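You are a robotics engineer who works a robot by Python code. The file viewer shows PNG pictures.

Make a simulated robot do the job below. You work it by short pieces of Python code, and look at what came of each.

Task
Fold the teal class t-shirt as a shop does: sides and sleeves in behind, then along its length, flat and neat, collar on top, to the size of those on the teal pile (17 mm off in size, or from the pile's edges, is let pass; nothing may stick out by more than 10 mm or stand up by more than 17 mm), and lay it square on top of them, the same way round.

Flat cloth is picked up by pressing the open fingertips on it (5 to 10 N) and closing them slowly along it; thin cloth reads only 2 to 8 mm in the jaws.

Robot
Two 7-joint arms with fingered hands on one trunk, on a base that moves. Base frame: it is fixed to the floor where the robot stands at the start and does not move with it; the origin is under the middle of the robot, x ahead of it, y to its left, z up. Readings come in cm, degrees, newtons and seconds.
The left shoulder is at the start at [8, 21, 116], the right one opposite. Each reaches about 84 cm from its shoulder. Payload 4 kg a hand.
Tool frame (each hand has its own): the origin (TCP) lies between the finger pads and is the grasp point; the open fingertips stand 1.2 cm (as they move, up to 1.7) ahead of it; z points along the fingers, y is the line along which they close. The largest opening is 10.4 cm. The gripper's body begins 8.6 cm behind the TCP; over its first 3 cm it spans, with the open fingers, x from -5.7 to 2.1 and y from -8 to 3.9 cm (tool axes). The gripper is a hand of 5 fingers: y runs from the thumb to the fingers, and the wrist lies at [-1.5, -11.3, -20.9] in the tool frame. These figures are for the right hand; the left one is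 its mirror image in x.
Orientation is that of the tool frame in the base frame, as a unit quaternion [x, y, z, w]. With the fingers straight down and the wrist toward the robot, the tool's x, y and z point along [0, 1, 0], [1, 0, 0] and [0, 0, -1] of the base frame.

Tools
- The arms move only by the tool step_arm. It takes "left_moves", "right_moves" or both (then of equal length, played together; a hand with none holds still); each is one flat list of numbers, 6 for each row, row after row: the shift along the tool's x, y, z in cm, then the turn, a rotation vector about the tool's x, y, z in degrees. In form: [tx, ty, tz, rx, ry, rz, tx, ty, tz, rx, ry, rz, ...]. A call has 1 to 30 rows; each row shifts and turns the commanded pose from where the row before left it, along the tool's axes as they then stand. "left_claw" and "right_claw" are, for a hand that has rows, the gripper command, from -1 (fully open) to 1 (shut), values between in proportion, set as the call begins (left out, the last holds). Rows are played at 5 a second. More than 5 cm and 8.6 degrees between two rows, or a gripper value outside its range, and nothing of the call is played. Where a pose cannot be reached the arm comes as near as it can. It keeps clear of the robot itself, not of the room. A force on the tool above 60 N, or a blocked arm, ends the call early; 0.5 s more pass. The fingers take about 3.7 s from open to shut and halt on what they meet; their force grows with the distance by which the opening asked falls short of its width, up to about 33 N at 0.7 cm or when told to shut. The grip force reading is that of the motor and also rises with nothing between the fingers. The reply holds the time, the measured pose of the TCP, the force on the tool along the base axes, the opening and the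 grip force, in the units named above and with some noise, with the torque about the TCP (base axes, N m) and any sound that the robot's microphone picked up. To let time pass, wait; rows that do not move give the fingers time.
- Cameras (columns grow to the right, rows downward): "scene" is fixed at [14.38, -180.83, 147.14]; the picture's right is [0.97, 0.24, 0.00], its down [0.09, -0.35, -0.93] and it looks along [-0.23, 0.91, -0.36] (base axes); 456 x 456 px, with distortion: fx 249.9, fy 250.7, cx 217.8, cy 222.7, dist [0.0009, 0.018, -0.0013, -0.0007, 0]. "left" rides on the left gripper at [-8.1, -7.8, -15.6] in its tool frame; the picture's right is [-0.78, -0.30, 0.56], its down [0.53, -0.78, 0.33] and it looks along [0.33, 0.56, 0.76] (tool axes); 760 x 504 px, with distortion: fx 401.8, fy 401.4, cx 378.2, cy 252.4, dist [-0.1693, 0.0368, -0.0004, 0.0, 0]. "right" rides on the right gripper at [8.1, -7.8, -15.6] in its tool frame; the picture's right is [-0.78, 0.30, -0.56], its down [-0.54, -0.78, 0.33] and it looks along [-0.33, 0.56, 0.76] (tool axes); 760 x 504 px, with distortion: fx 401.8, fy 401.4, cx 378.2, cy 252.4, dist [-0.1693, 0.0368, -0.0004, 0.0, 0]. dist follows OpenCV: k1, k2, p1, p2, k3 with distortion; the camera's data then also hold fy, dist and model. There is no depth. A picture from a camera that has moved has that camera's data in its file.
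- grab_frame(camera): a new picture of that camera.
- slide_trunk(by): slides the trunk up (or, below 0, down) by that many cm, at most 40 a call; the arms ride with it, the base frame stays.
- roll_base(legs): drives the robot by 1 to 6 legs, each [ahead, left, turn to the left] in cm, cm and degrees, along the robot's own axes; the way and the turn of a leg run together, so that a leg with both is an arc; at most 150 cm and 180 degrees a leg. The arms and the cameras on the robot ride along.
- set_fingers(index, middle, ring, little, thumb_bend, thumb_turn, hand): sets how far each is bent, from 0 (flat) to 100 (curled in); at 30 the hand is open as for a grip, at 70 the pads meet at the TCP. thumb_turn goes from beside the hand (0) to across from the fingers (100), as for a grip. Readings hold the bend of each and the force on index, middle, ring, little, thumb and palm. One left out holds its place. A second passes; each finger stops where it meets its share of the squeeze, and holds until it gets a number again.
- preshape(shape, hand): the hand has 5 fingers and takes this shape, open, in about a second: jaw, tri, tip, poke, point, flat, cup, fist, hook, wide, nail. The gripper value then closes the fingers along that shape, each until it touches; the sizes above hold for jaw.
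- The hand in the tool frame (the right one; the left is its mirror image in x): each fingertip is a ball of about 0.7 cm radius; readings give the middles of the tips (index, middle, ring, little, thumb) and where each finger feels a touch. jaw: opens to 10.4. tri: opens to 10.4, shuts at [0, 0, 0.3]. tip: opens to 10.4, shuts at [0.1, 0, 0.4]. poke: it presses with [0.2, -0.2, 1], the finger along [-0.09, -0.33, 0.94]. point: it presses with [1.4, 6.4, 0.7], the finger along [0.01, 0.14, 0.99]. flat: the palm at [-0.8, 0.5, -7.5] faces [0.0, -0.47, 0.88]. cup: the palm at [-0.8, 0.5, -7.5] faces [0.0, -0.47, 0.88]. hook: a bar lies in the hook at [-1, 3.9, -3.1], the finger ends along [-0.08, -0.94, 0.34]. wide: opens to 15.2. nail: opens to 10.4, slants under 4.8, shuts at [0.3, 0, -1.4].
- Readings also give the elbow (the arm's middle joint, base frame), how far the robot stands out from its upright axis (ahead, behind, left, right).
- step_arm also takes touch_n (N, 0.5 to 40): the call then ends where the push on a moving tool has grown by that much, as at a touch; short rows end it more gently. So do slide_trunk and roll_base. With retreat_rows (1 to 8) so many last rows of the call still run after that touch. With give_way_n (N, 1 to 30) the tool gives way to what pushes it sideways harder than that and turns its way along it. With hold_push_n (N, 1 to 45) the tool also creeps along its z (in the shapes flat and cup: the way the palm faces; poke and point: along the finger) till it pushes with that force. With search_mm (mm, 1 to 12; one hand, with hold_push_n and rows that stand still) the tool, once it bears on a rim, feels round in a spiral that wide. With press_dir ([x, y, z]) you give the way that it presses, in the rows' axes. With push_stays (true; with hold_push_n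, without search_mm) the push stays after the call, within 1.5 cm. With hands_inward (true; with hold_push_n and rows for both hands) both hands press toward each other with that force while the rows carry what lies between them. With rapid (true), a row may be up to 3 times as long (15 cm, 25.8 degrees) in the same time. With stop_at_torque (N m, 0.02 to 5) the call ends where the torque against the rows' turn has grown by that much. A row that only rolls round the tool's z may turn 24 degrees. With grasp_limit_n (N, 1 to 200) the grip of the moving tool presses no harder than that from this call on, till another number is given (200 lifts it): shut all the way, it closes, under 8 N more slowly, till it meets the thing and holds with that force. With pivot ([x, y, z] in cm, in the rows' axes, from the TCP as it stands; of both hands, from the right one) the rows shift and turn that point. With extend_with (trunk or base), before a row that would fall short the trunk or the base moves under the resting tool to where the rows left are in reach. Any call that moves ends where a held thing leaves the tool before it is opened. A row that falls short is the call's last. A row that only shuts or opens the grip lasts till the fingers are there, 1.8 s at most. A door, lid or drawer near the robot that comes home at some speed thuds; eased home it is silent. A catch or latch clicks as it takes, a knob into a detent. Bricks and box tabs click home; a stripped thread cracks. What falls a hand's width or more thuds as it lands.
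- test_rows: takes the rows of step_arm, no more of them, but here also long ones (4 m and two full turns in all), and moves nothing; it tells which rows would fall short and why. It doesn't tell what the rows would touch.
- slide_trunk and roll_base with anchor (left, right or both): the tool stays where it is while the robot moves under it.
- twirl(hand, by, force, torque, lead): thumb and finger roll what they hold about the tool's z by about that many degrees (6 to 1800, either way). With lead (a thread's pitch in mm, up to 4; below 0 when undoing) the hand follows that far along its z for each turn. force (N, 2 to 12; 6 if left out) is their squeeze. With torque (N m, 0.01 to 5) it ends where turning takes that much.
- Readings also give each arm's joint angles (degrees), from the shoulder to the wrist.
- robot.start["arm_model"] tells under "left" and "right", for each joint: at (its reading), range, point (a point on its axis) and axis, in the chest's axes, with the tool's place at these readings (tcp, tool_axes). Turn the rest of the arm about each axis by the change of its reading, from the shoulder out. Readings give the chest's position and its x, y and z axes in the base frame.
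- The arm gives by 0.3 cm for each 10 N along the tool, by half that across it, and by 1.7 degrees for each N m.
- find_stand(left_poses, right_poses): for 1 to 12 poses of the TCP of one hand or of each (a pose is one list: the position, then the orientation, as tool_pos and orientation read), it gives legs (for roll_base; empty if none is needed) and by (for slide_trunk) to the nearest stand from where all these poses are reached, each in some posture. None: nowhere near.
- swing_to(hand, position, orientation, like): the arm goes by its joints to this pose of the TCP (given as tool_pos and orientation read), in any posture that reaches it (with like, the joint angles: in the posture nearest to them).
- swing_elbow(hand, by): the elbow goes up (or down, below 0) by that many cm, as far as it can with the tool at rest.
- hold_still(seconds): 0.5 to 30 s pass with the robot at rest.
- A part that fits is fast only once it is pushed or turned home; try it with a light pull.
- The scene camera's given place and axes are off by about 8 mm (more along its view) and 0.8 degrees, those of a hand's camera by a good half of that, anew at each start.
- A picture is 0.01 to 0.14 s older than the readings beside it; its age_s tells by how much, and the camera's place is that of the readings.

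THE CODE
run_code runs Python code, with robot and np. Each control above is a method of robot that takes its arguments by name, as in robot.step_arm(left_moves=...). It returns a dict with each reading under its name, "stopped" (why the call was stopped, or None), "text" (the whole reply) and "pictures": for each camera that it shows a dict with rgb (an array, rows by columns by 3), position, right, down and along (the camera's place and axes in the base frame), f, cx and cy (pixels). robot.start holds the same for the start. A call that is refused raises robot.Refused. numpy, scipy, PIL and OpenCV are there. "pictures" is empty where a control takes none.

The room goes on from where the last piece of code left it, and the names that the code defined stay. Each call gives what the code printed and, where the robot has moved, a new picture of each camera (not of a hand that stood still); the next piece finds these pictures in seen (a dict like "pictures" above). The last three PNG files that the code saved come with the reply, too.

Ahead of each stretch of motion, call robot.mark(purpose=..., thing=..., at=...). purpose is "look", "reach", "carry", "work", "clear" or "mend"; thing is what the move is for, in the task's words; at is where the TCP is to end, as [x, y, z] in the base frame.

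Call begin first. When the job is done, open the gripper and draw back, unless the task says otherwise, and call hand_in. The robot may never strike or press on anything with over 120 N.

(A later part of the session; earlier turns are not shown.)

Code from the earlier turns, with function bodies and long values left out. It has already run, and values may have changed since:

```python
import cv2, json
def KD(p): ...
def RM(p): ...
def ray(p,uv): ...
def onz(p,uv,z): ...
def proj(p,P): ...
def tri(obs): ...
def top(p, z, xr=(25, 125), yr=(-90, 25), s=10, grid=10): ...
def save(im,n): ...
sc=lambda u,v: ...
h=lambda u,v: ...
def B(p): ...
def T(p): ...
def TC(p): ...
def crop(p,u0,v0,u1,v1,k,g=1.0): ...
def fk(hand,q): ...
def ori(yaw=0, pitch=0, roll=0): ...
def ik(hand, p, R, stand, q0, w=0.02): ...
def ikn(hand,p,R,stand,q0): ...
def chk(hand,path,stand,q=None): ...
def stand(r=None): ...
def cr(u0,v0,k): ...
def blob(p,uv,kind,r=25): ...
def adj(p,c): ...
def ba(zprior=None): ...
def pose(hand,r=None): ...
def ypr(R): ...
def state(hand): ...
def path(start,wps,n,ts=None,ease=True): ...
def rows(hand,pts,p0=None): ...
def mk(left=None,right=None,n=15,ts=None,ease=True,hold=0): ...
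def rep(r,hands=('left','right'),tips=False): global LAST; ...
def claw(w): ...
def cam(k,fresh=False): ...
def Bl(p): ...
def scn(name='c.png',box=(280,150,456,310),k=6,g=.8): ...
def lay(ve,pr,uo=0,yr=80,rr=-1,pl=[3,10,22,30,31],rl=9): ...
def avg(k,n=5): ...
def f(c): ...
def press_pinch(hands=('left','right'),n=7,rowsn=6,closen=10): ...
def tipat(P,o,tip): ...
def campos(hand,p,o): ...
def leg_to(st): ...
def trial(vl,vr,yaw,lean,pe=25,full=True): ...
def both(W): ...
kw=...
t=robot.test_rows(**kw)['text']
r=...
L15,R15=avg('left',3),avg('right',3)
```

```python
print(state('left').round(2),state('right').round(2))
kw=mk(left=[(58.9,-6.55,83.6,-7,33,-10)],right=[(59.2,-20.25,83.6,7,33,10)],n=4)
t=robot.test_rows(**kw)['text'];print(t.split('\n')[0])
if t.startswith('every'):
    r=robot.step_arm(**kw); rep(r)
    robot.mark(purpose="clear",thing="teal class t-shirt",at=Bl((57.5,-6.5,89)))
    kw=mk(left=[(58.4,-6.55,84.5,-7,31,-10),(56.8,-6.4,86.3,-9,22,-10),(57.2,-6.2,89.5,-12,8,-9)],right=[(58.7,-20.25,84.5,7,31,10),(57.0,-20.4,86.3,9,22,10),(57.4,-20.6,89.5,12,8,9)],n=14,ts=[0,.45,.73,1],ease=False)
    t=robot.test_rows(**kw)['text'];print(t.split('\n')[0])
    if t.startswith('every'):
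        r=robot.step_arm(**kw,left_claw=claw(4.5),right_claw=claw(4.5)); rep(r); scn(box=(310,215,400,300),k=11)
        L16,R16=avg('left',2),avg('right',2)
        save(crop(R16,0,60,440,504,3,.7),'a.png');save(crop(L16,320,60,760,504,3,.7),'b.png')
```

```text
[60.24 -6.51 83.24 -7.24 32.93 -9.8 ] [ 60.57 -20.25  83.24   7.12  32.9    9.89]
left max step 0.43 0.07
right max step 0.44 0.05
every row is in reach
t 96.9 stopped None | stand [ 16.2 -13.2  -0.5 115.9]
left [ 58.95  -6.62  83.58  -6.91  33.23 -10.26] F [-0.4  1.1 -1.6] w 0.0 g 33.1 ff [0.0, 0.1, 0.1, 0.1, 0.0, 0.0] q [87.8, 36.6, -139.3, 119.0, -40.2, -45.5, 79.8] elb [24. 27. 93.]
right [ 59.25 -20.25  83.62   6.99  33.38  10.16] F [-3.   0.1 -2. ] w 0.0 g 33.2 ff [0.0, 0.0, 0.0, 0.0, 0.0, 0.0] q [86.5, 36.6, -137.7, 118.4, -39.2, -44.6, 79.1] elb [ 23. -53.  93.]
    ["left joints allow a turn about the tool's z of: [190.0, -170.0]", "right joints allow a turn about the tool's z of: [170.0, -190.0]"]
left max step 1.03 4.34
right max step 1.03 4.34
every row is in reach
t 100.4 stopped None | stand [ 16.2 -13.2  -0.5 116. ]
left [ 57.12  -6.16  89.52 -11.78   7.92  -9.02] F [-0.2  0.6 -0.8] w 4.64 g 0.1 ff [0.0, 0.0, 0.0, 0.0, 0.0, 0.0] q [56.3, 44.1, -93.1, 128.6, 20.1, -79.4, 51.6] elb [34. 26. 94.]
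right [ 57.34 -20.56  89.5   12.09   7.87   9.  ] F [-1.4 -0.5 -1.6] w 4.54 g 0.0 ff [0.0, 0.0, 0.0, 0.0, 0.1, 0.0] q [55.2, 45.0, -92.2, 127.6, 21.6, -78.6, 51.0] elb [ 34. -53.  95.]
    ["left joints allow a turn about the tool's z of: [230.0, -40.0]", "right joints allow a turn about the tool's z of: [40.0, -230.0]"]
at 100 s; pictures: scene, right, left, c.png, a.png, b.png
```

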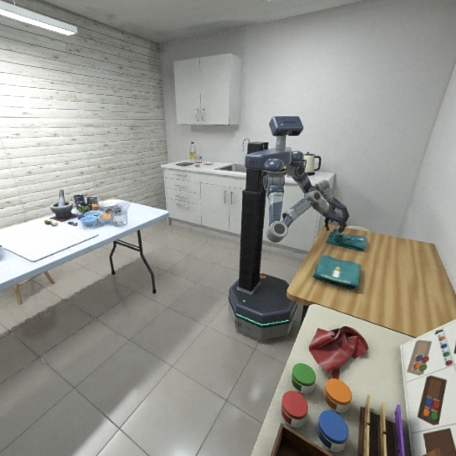

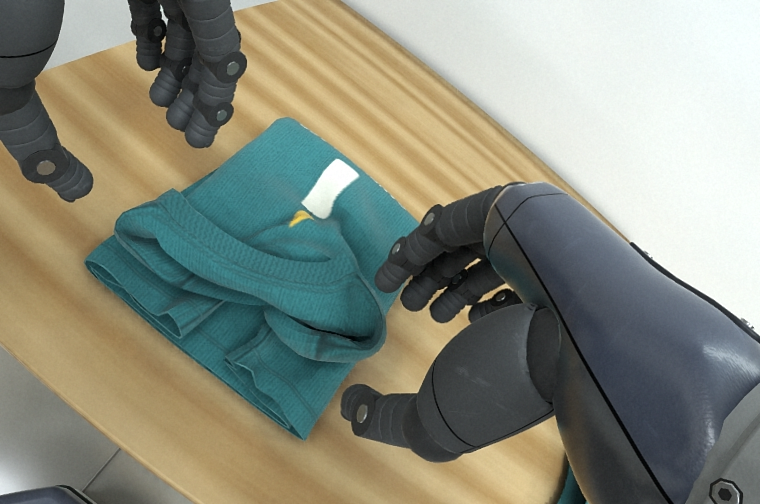

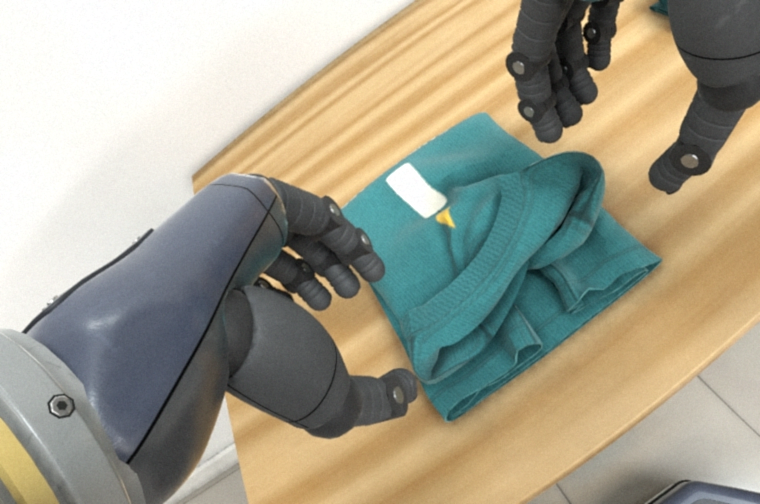

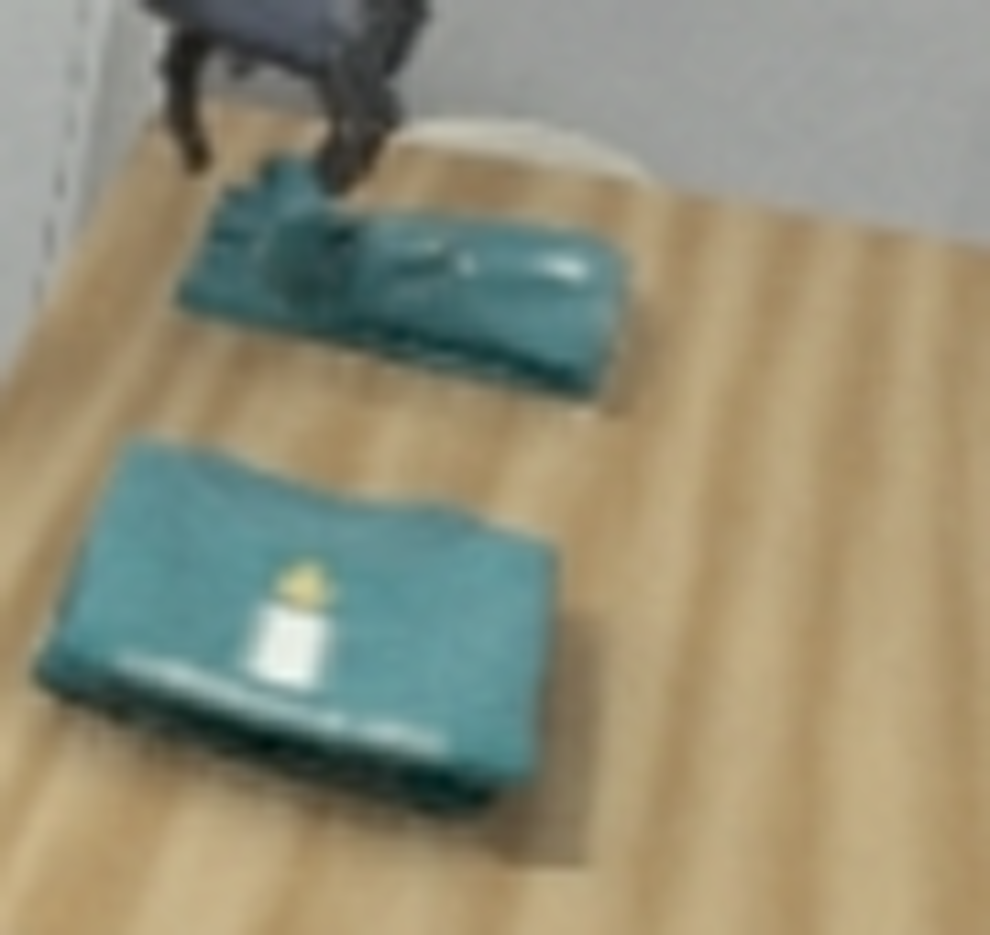

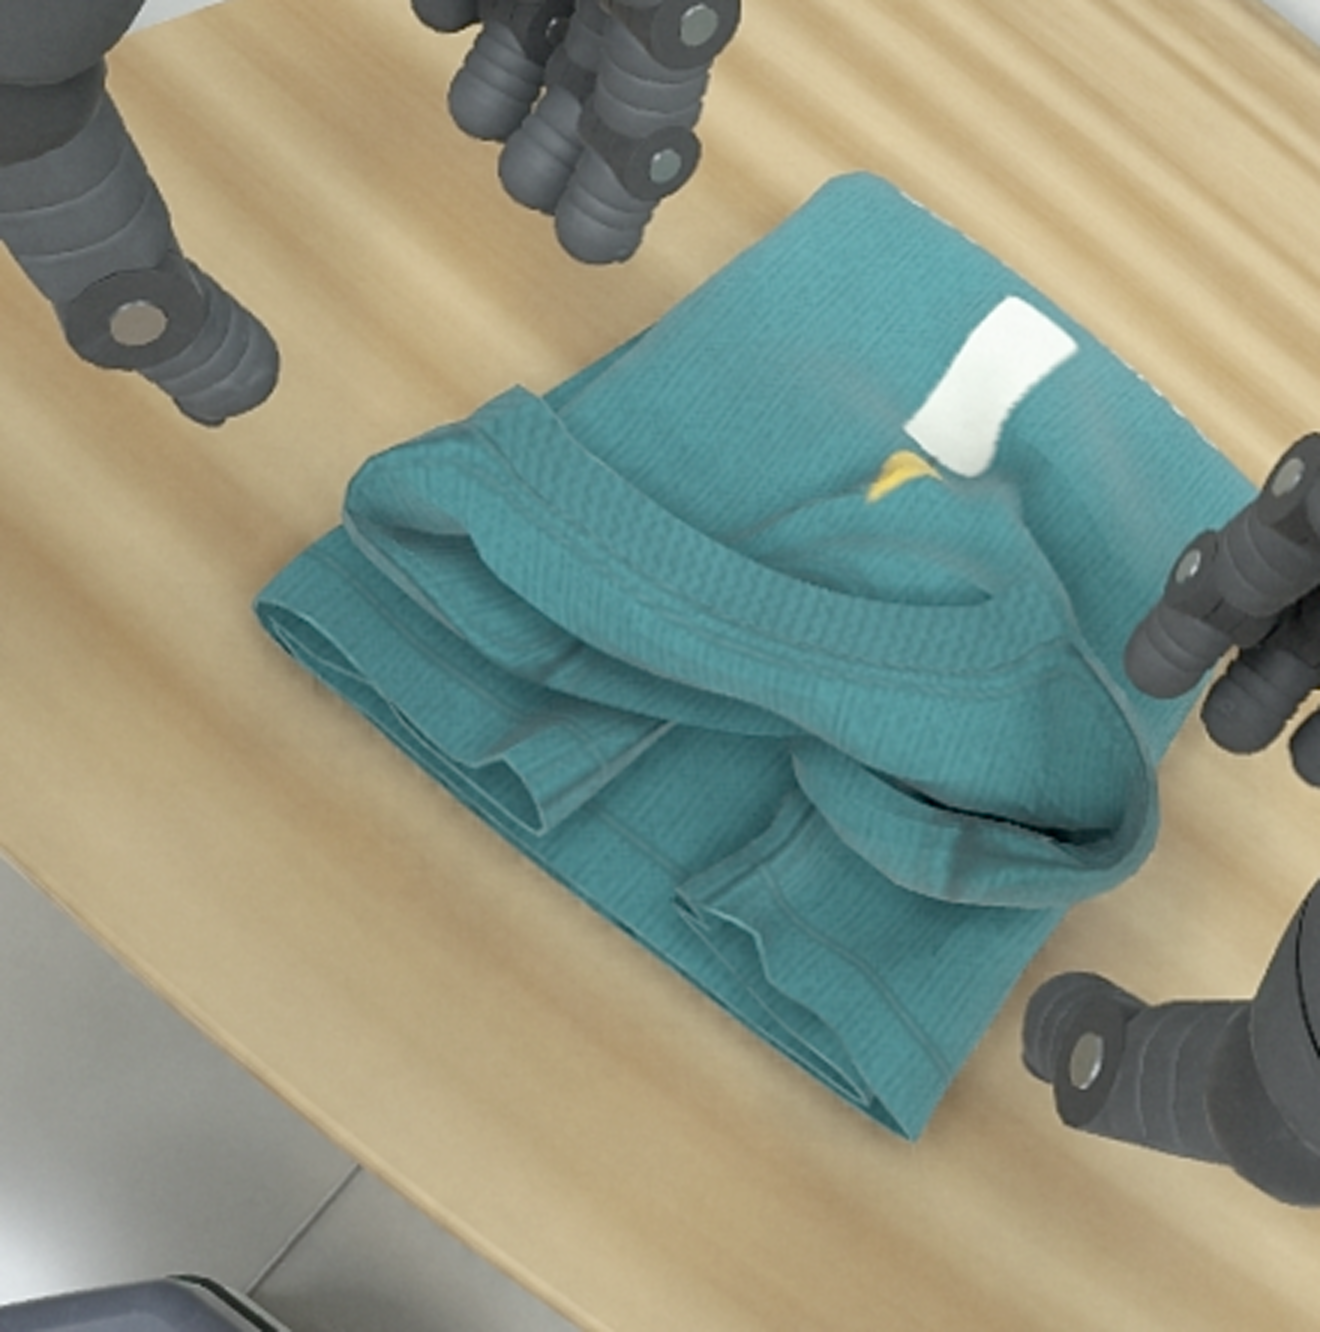

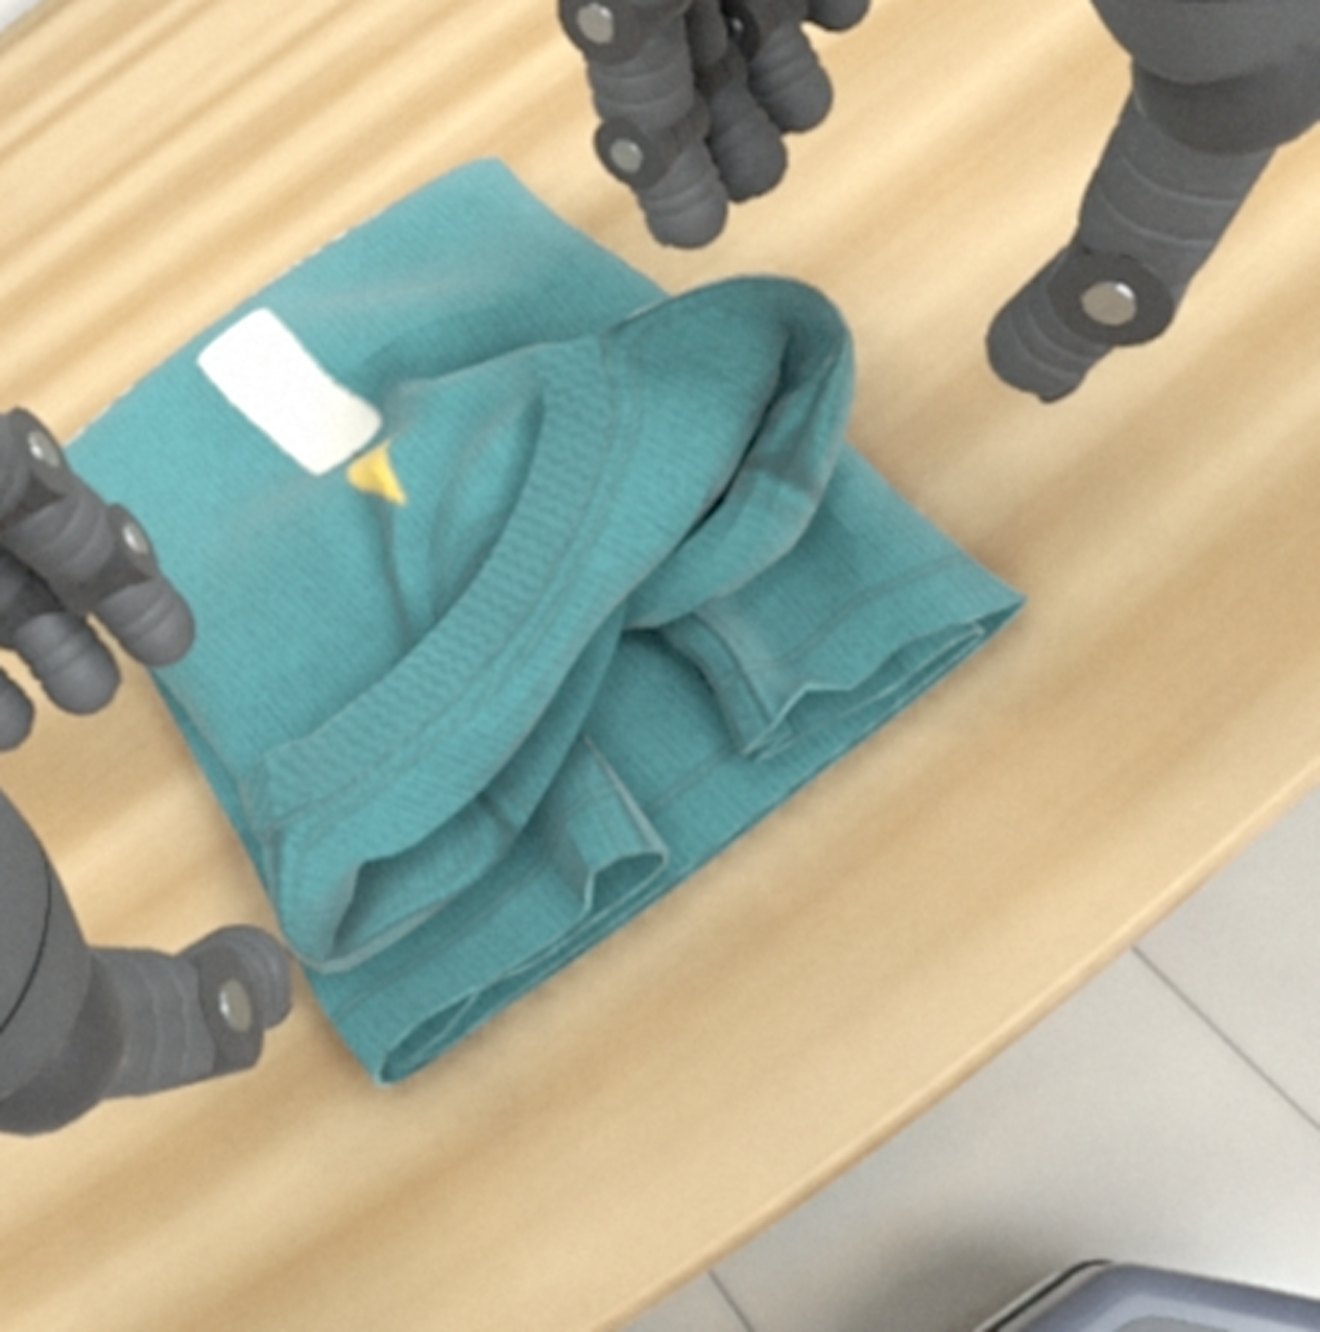

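```python
a=cr(0,60,3);b=cr(320,60,3)
for n,pr,pl in[('colL tip',a(520,386),b(243,762)),('colR inner',a(992,598),b(543,385)),('colR seam',a(1068,640),b(603,342)),('cornerL',a(347,500),b(320,962)),('cornerR',a(1152,830),b(830,300)),('flame tip',a(868,500),b(404,505)),('candle TL',a(905,428),b(320,474)),('candle TR',a(985,474),b(383,425)),('candle BL',a(1010,296),b(197,357)),('candle BR',a(1078,347),b(265,308)),('hemL',a(252,606),b(383,1086)),('hemR',a(915,1140),b(1026,599)),('flapL',a(542,835),b(665,860)),('foldL',a(855,172),b(70,440)),('seamR',a(955,870),b(785,480))]:
    print(n,tri([(R16,pr),(L16,pl)]))
def sweep(cams,xr,yr,zs,s=8,win=9):
    cs=[]
    for z in zs:
        ims=[cv2.cvtColor(top(c,z,xr,yr,s,0),cv2.COLOR_RGB2GRAY).astype(np.float32) for c in cams]
        ims=[i-cv2.GaussianBlur(i,(0,0),4) for i in ims]
        g=lambda x:cv2.GaussianBlur(x,(0,0),win/2)
        cs.append(g(ims[0]*ims[1])/np.sqrt(g(ims[0]**2)*g(ims[1]**2)+1))
    cs=np.array(cs); return np.array(zs)[cs.argmax(0)],cs.max(0)
Z,Q=sweep([L16,R16],(52,78),(-24,-2),np.arange(80,87.5,.15),s=12,win=9)
np.set_printoptions(linewidth=200)
print('v',np.arange(-4,-23,-1.5))
for u in range(75,53,-1):
    print(u,' '.join(('%5.1f'%(Z[int((78-u)*12),int((-2-v)*12)]-80.15) if Q[int((78-u)*12),int((-2-v)*12)]>.55 else '    .') for v in np.arange(-4,-23,-1.5)))
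save(np.hstack([top(L16,83,xr=(50,78),yr=(-25,-1),s=26,grid=2),top(R16,83,xr=(50,78),yr=(-25,-1),s=26,grid=2)]),'c.png')
```

```text
colL tip (array([59.35, -6.98, 85.82]), [0.15, 0.15])
colR inner (array([ 62.13, -16.39,  86.07]), [0.13, 0.13])
colR seam (array([ 62.6 , -18.13,  85.67]), [0.03, 0.03])
cornerL (array([56.08, -5.89, 83.9 ]), [0.01, 0.01])
cornerR (array([ 59.42, -21.34,  86.5 ]), [0.14, 0.14])
flame tip (array([ 63.68, -12.9 ,  83.99]), [0.02, 0.02])
candle TL (array([ 67.12, -12.06,  82.79]), [0.02, 0.02])
candle TR (array([ 67.92, -14.22,  82.18]), [0.14, 0.14])
candle BL (array([ 72.61, -11.57,  83.66]), [0.07, 0.07])
candle BR (array([ 72.54, -13.89,  83.7 ]), [0.01, 0.01])
hemL (array([54.17, -5.27, 81.56]), [0.02, 0.02])
hemR (array([ 54.36, -21.73,  80.5 ]), [0.07, 0.07])
flapL (array([ 54.56, -12.39,  81.27]), [0.09, 0.09])
foldL (array([68.8 , -7.71, 87.03]), [0.17, 0.17])
seamR (array([ 58.26, -19.05,  83.59]), [0.19, 0.19])
v [ -4.   -5.5  -7.   -8.5 -10.  -11.5 -13.  -14.5 -16.  -17.5 -19.  -20.5 -22. ]
75     .     .   7.2   4.5   4.7   4.4   3.0   3.0   3.2   3.0   5.9   7.2     .
74     .     .   7.2   6.5   5.3   5.3   3.9   3.9   6.0   3.8   6.5     .     .
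73     .     .     .   6.0   6.0   5.9   4.5   4.5   6.8   4.5   7.1     .     .
72     .     .     .   6.8   6.6   3.2   5.3   3.8   5.4   5.4   4.1     .     .
71     .     .     .   7.2   7.2   3.0   3.9   3.9   6.3   6.2   5.0     .     .
70     .     .     .   7.2   7.2   2.7   3.9   3.9   7.1   6.9     .     .     .
69     .   0.9     .     .     .   2.4   3.8   3.9     .   6.5     .     .     .
68     .   1.1     .     .     .   2.4   2.7   2.9     .   7.1     .     .     .
67     .   1.4     .     .     .   2.6   3.3   2.7   3.8     .     .     .   5.7
66     .   1.5     .     .     .   3.2   3.6     .   4.4   4.1     .     .   7.2
65     .   1.5     .     .     .   3.3   3.9     .   4.7   4.5     .     .   4.4
64   0.3   1.5     .     .     .   3.2   3.9   3.9   5.0   4.8     .     .   4.4
63   1.4   1.5     .     .   0.2   3.0   4.1   3.5   4.5     .     .     .   4.8
62   2.3   1.5     .     .   0.5   1.7   2.9   3.5   4.7     .     .     .     .
61   4.1     .     .     .   1.7   1.5   3.0   3.2  -0.2   0.0   2.9   2.6   6.3
60   5.4   5.6     .     .     .  -0.2   0.9   1.1   1.1   0.9   2.7   6.6   6.9
59   6.5   6.9     .     .  -0.2   0.2   1.2   1.8   2.1   1.8   0.6   4.1   5.1
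58     .     .     .     .     .   0.8   1.4   1.4   3.2     .   1.2   2.3   6.0
57     .     .   2.3   3.9   1.5   0.9   1.5   0.6   1.7     .   2.4     .   7.1
56     .     .     .   4.4   1.2   2.0   1.5   0.8     .   4.7     .     .   0.3
55     .     .     .     .   6.8     .   1.5     .     .     .   2.9     .     .
54   1.2   1.7     .   2.4     .     .     .     .     .     .     .     .     .
at 100 s; pictures: c.png
```

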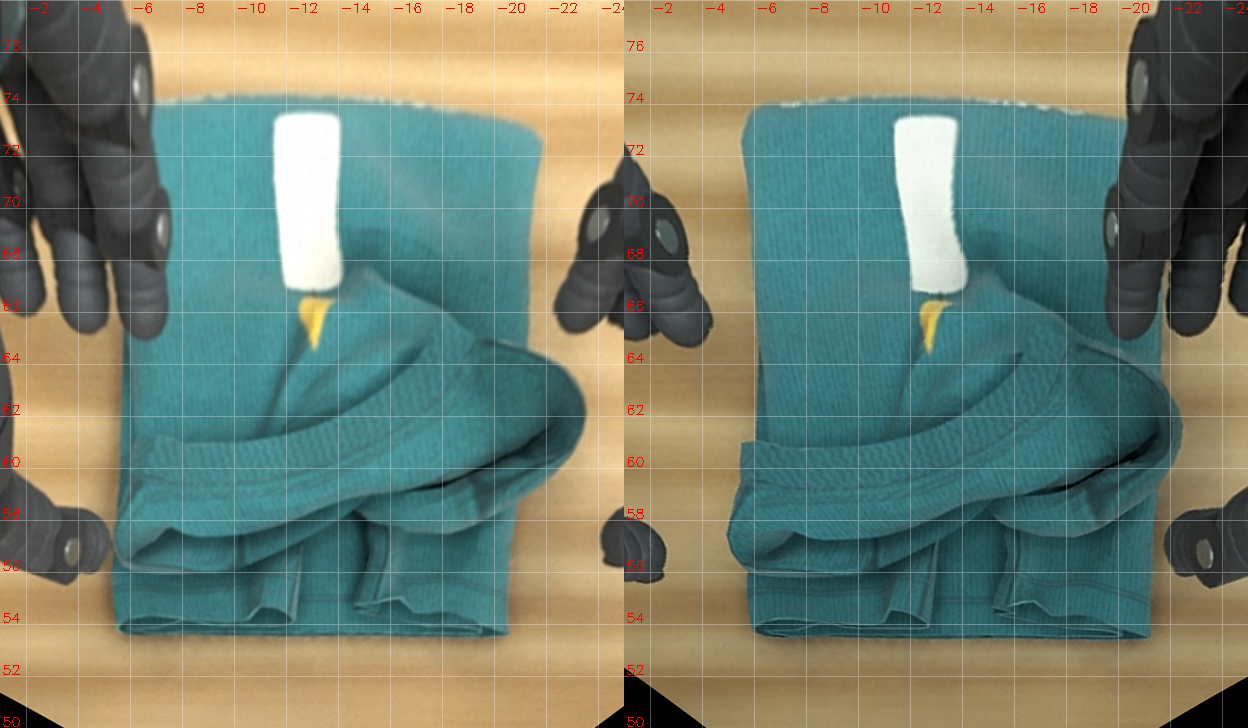

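```python
oL=(-11,-9,-7);oR=(11,-9,7);mL=(1.08,4.75,.42);mR=(-1.08,4.75,.42)
robot.mark(purpose="mend",thing="collar of the teal class t-shirt",at=Bl(tipat((55.5,-6.2,82.6),oL,mL)))
WL=[tipat((64,-6.0,89),(-11,-3,-8),mL),tipat((65,-6.2,83.3),oL,mL)]
WR=[tipat((66,-20.4,89.3),(11,-3,8),mR),tipat((67,-20.2,83.3),oR,mR)]
print(campos('left',WL[1][:3],oL),campos('right',WR[1][:3],oR))
kw=mk(left=WL,right=WR,n=10,ts=[0,.5,1])
t=robot.test_rows(**kw)['text'];print(t.split('\n')[0])
if t.startswith('every'):
    r=robot.step_arm(**kw,left_claw=claw(8),right_claw=claw(8)); rep(r,tips=True)
    save(crop(cam('right',1),0,60,480,504,2,.7),'a.png');save(crop(cam('left',1),280,60,760,504,2,.7),'b.png')
```

```text
[ 54.07970337 -11.37053322 102.07306602] [ 56.07970337 -15.02946678 102.07306602]
left max step 1.69 2.96
right max step 1.78 2.96
every row is in reach
t 102.9 stopped None | stand [ 16.2 -13.2  -0.5 116. ]
left [ 60.32  -6.28  84.52 -10.89  -9.1   -6.76] F [1.  2.3 1.1] w 7.88 g 0.0 ff [0.0, 0.0, 0.1, 0.1, 0.1, 0.0] q [41.4, 48.9, -81.8, 109.1, 35.3, -84.9, 48.4] elb [40. 24. 96.]
   tips tool [[-0.59, 4.66, 0.45], [1.13, 4.63, 0.44], [2.75, 4.83, -0.06], [4.12, 4.72, -1.44], [-0.01, -4.75, 0.26]] 
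   tips table [[64.66, -7.77, 83.41], [64.93, -6.08, 83.23], [65.48, -4.49, 83.5], [65.85, -3.01, 84.71], [55.67, -5.43, 85.02]]
right [ 62.3  -20.11  84.54  10.8   -8.96   6.88] F [0.4 0.2 0.4] w 8.1 g 0.0 ff [0.2, 0.0, 0.1, 0.1, 0.0, 0.1] q [37.6, 50.1, -78.8, 104.4, 36.4, -83.4, 46.6] elb [ 41. -50.  96.]
   tips tool [[0.58, 4.58, 0.42], [-1.1, 4.75, 0.4], [-2.87, 4.88, -0.08], [-4.3, 4.64, -1.46], [0.08, -4.77, 0.37]] 
   tips table [[66.57, -18.66, 83.48], [67.02, -20.28, 83.28], [67.53, -22.03, 83.52], [67.78, -23.59, 84.74], [57.59, -20.89, 84.93]]
    ["left joints allow a turn about the tool's z of: [200.0, -130.0]", "right joints allow a turn about the tool's z of: [140.0, -190.0]"]
at 103 s; pictures: scene, right, left, a.png, b.png
```

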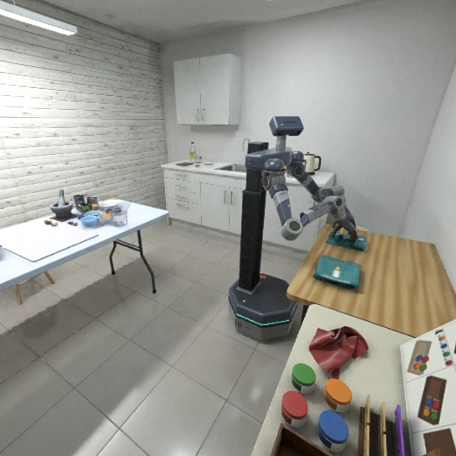

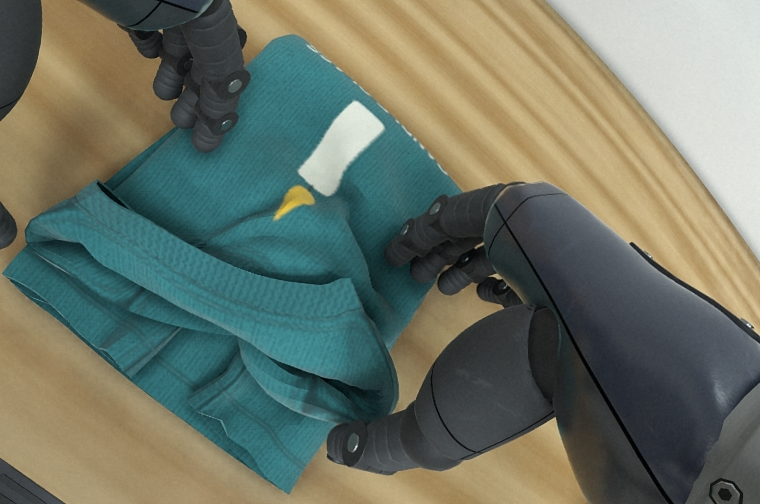

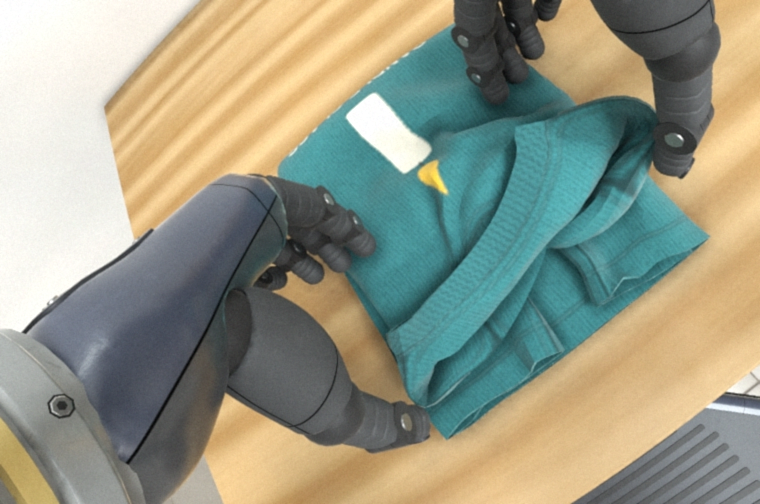

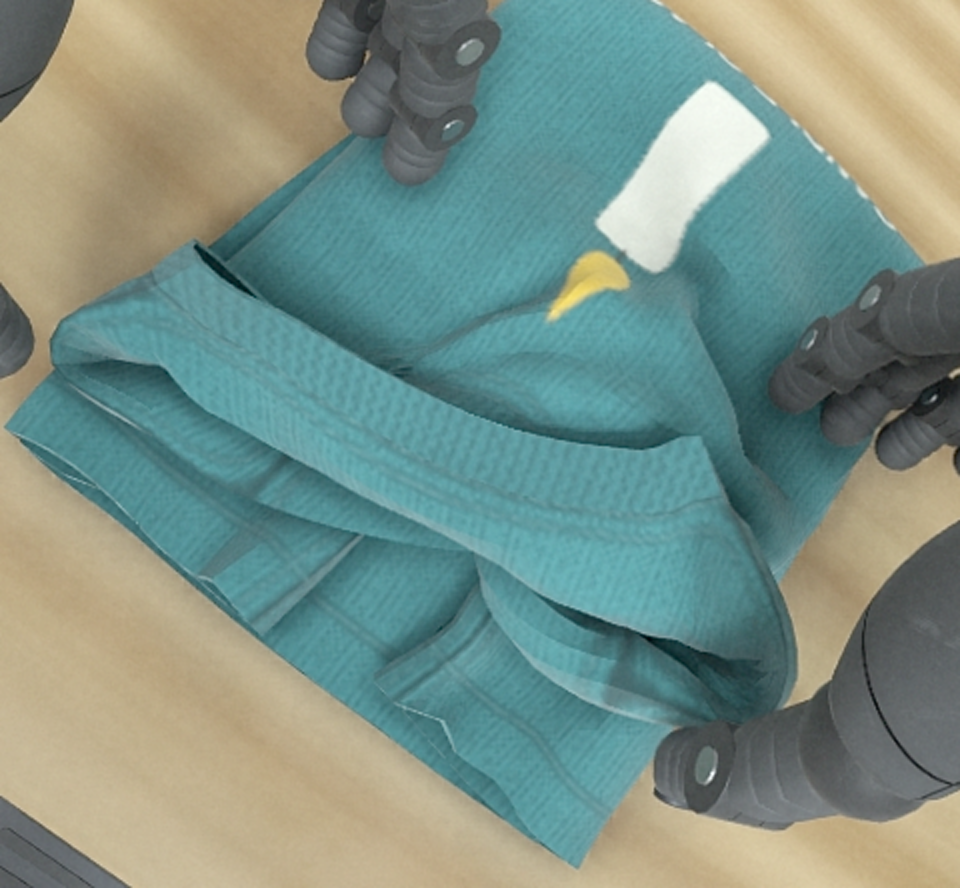

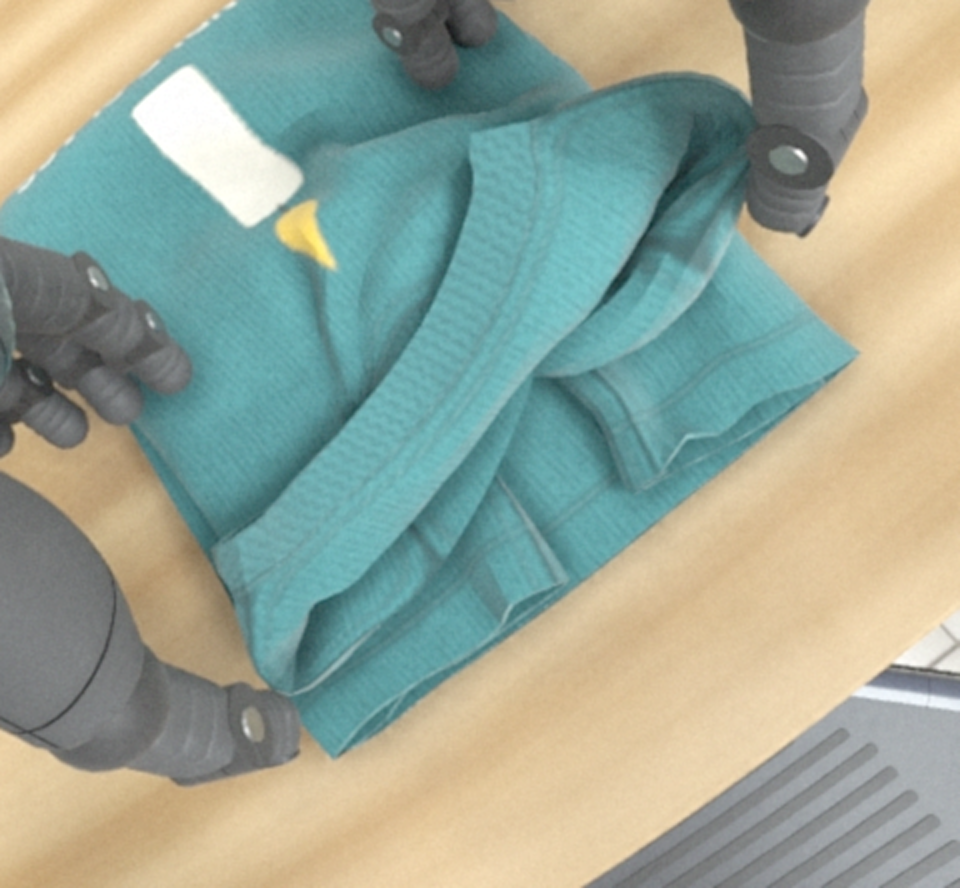

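```python
oL=(-15,-9,-9);oR=(15,-9,9)
WL=[tipat((60,-6.2,83.6),oL,mL),tipat((55.6,-6.3,82.7),oL,mL)]
WR=[tipat((61,-20.0,83.8),oR,mR),tipat((56,-20.0,82.7),oR,mR)]
print(campos('left',WL[1][:3],oL),campos('right',WR[1][:3],oR))
kw=mk(left=WL,right=WR,n=14,ts=[0,.52,1])
t=robot.test_rows(**kw)['text'];print(t.split('\n')[0])
if t.startswith('every'):
    r=robot.step_arm(**kw); rep(r,tips=True);scn(box=(310,215,400,300),k=11)
    L17,R17=cam('left',1),cam('right',1)
    save(crop(R17,100,0,560,400,2,.7),'a.png');save(crop(L17,200,0,660,400,2,.7),'b.png')
```

```text
[ 44.53667243 -10.1279326  101.70960324] [ 44.93667243 -16.1720674  101.70960324]
left max step 0.88 0.97
right max step 1.05 0.98
every row is in reach
t 106.0 stopped None | stand [ 16.2 -13.2  -0.5 116. ]
left [ 50.92  -6.12  84.1  -15.34  -8.92  -9.17] F [ 0.4 -1.1  1.4] w 7.88 g 0.0 ff [0.1, 0.1, 0.0, 0.0, 0.0, 0.0] q [58.0, 41.3, -97.9, 126.3, 29.3, -86.6, 49.0] elb [33. 26. 94.]
   tips tool [[-0.59, 4.66, 0.45], [1.13, 4.63, 0.44], [2.75, 4.83, -0.06], [4.12, 4.72, -1.44], [-0.01, -4.75, 0.26]] 
   tips table [[55.14, -7.95, 83.03], [55.52, -6.3, 82.78], [56.19, -4.74, 82.98], [56.67, -3.24, 84.12], [46.35, -4.92, 84.58]]
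right [ 51.29 -20.24  84.12  14.82  -9.17   9.05] F [ 1.1 -0.4  0.1] w 8.1 g 0.0 ff [0.0, 0.1, 0.1, 0.0, 0.0, 0.0] q [54.9, 41.4, -95.7, 124.9, 29.8, -87.2, 49.1] elb [ 34. -52.  94.]
   tips tool [[0.57, 4.65, 0.45], [-1.1, 4.75, 0.4], [-2.87, 4.88, -0.08], [-4.3, 4.64, -1.46], [0.08, -4.77, 0.37]] 
   tips table [[55.51, -18.47, 83.03], [56.0, -20.05, 82.8], [56.62, -21.77, 82.97], [56.98, -23.36, 84.14], [46.65, -21.33, 84.53]]
    ["left joints allow a turn about the tool's z of: [230.0, -100.0]", "right joints allow a turn about the tool's z of: [100.0, -230.0]"]
at 106 s; pictures: scene, right, left, c.png, a.png, b.png
```

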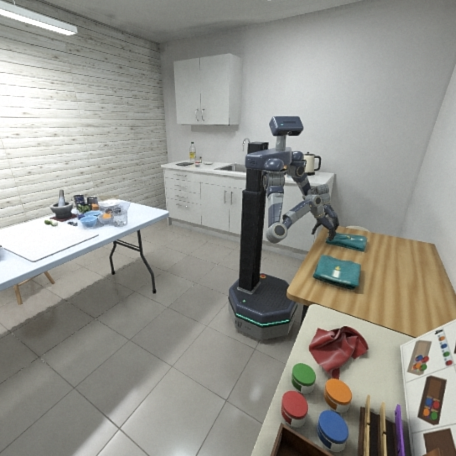

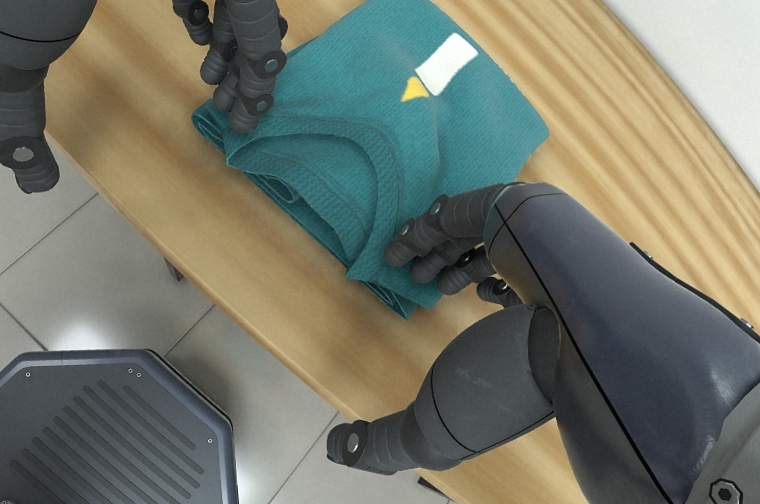

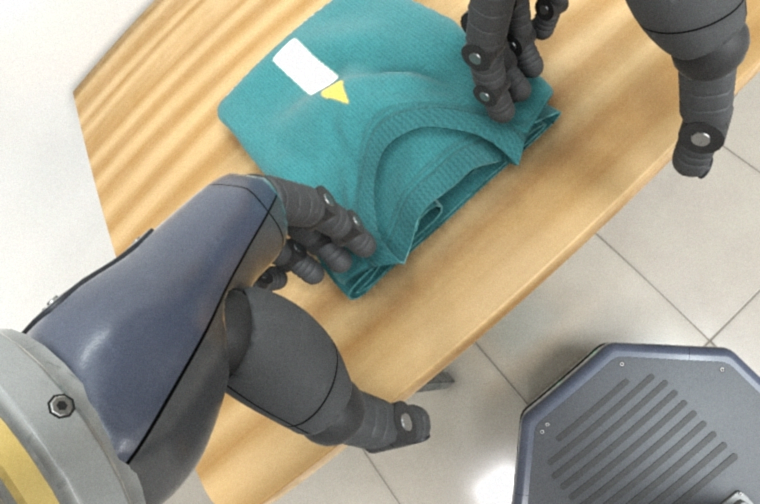

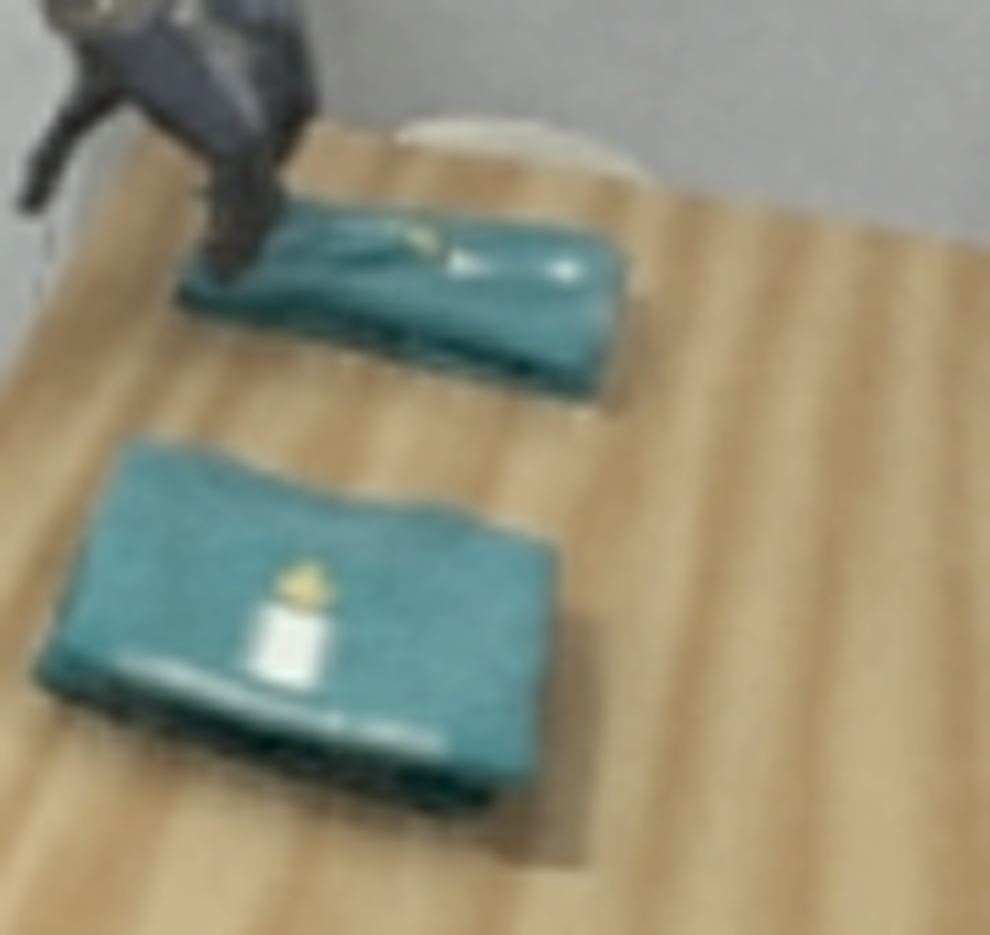

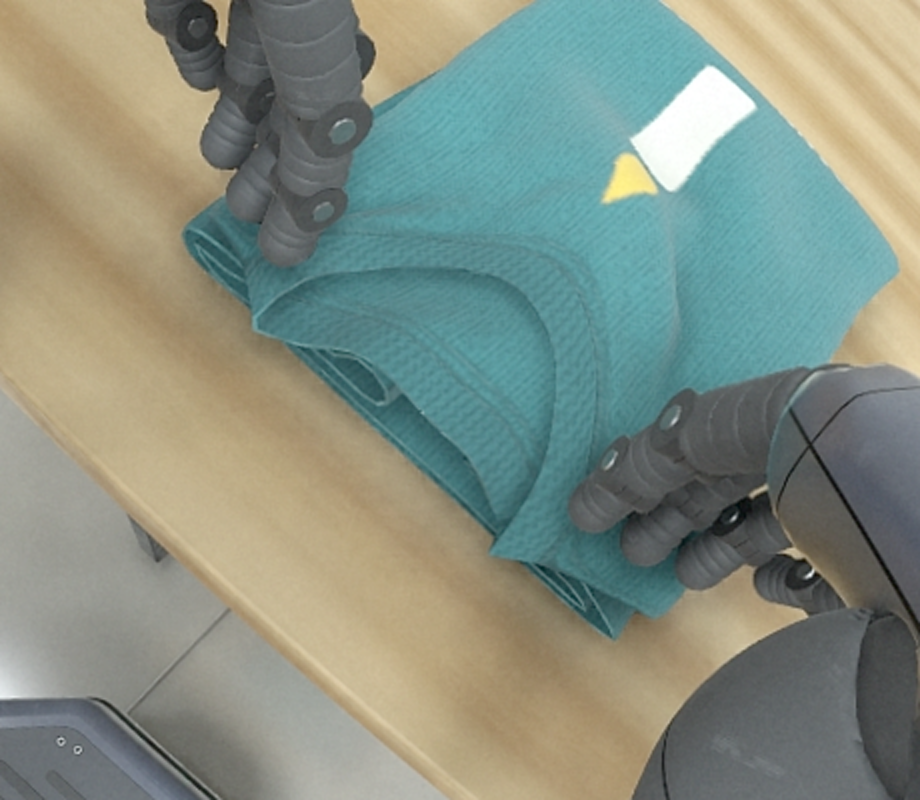

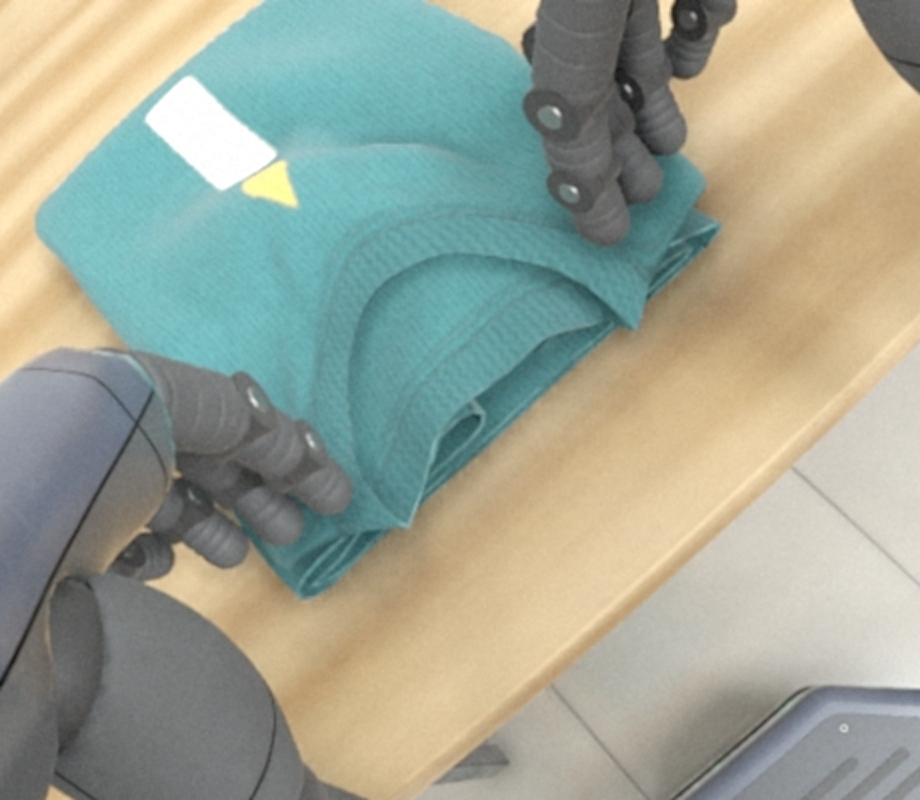

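```python
L17,R17=avg('left',4),avg('right',4)
a=cr(100,0,2);b=cr(200,0,2)
for n,pr,pl in[('tipL',a(254,328),b(410,526)),('tipR',a(492,552),b(636,329)),('flame tip',a(603,202),b(298,206)),('candle TL',a(631,143),b(224,190)),('candle TR',a(674,192),b(276,153)),('candle BL',a(710,66),b(146,118)),('candle BR',a(757,104),b(191,76)),('hemR',a(617,638),b(719,227)),('cornerR',a(662,616),b(706,183)),('hemL',a(185,235),b(305,598)),('neck',a(520,283),b(385,280))]:
    print(n,tri([(R17,pr),(L17,pl)]))
def sweep2(cams,xr,yr,zs,s=10,win=14):
    cs=[]
    for z in zs:
        ims=[np.log(5+cv2.cvtColor(top(c,z,xr,yr,s,0),cv2.COLOR_RGB2GRAY).astype(np.float32)) for c in cams]
        ims=[cv2.GaussianBlur(i,(0,0),1)-cv2.GaussianBlur(i,(0,0),7) for i in ims]
        g=lambda x:cv2.GaussianBlur(x,(0,0),win/2)
        cs.append(g(ims[0]*ims[1])/np.sqrt(g(ims[0]**2)*g(ims[1]**2)+1e-9))
    cs=np.array(cs); return np.array(zs)[cs.argmax(0)],cs.max(0)
Z,Q=sweep2([L17,R17],(52,78),(-24,-2),np.arange(80.6,85.6,.1))
print('  ',' '.join('%5.1f'%v for v in np.arange(-5.5,-22,-1.5)))
for u in range(73,54,-1):
    print(u,' '.join(('%5.1f'%(Z[int((78-u)*10),int((-2-v)*10)]-80.15) if Q[int((78-u)*10),int((-2-v)*10)]>.7 else '    .') for v in np.arange(-5.5,-22,-1.5)))
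def enh(im):
    f=im.astype(float); m=f[...,1][(f[...,1]>f[...,0]+25)].mean(); return np.clip((f-m*.55)*2.0*128/m+20,0,255).astype(np.uint8)
save(np.hstack([enh(top(L17,82.6,xr=(50,78),yr=(-25,-1),s=26,grid=0)),enh(top(R17,82.6,xr=(50,78),yr=(-25,-1),s=26,grid=0))]),'c.png')
save(np.hstack([top(L17,82.6,xr=(50,78),yr=(-25,-1),s=26,grid=2),top(R17,82.6,xr=(50,78),yr=(-25,-1),s=26,grid=2)]),'b.png')
```

```text
tipL (array([53.15, -9.04, 82.65]), [0.01, 0.01])
tipR (array([ 53.58, -17.34,  81.24]), [0.03, 0.03])
flame tip (array([ 62.75, -12.92,  84.18]), [0.04, 0.04])
candle TL (array([ 67.18, -11.82,  82.73]), [0.01, 0.01])
candle TR (array([ 66.9 , -14.  ,  82.64]), [0.05, 0.05])
candle BL (array([ 72.15, -11.66,  83.63]), [0.03, 0.03])
candle BR (array([ 71.58, -13.89,  84.11]), [0.11, 0.11])
hemR (array([ 54.7 , -21.92,  79.99]), [0.02, 0.02])
cornerR (array([ 55.7 , -22.37,  80.93]), [0.09, 0.09])
hemL (array([54.21, -5.35, 81.48]), [0.04, 0.04])
neck (array([ 58.49, -13.05,  84.17]), [0.07, 0.07])
    -5.5  -7.0  -8.5 -10.0 -11.5 -13.0 -14.5 -16.0 -17.5 -19.0 -20.5
73     .     .     .     .   3.2   3.3   3.3     .     .     .     .
72     .     .     .   2.4   3.2   3.5   3.5     .     .     .     .
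71     .     .     .   2.6   2.9   3.6   3.6   2.6     .     .     .
70     .     .     .   2.6   2.6   3.5   3.6   2.9     .     .     .
69     .     .     .   2.4   2.4   3.2   3.4   3.2     .     .     .
68     .     .   2.2   2.5   2.5   2.8   3.0   3.1     .     .     .
67     .     .   2.6   2.7   2.8   2.9   2.8   2.9     .     .     .
66     .     .   2.8   3.0   3.1   3.3   3.1   3.0     .     .     .
65     .     .     .   3.4   3.5   3.6   3.4   3.1   3.1     .     .
64     .     .     .   3.8   3.8   3.8   3.7   3.2   3.1     .     .
63     .     .     .   2.6   3.8   3.9   3.9   3.3   3.1     .     .
62     .     .     .   2.6   2.9   3.9   3.5   3.2   3.2     .     .
61     .     .     .     .   2.7   3.2   3.4   3.2     .     .     .
60     .     .     .   1.9   2.2   2.7   3.3   3.3     .     .     .
59     .     .     .   1.9   2.1   2.6   3.0   3.3     .     .     .
58     .     .     .   2.0   2.0   2.2   2.9   2.7     .     .   5.2
57     .     .     .   2.1   2.1   2.2   2.5   2.5     .     .     .
56     .     .     .   2.2   2.1   2.1   2.1   2.3   2.4     .   3.3
55   1.0     .     .   2.2   2.2   2.0   2.0   2.0   2.1   1.4   0.6
at 106 s; pictures: c.png, b.png
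```

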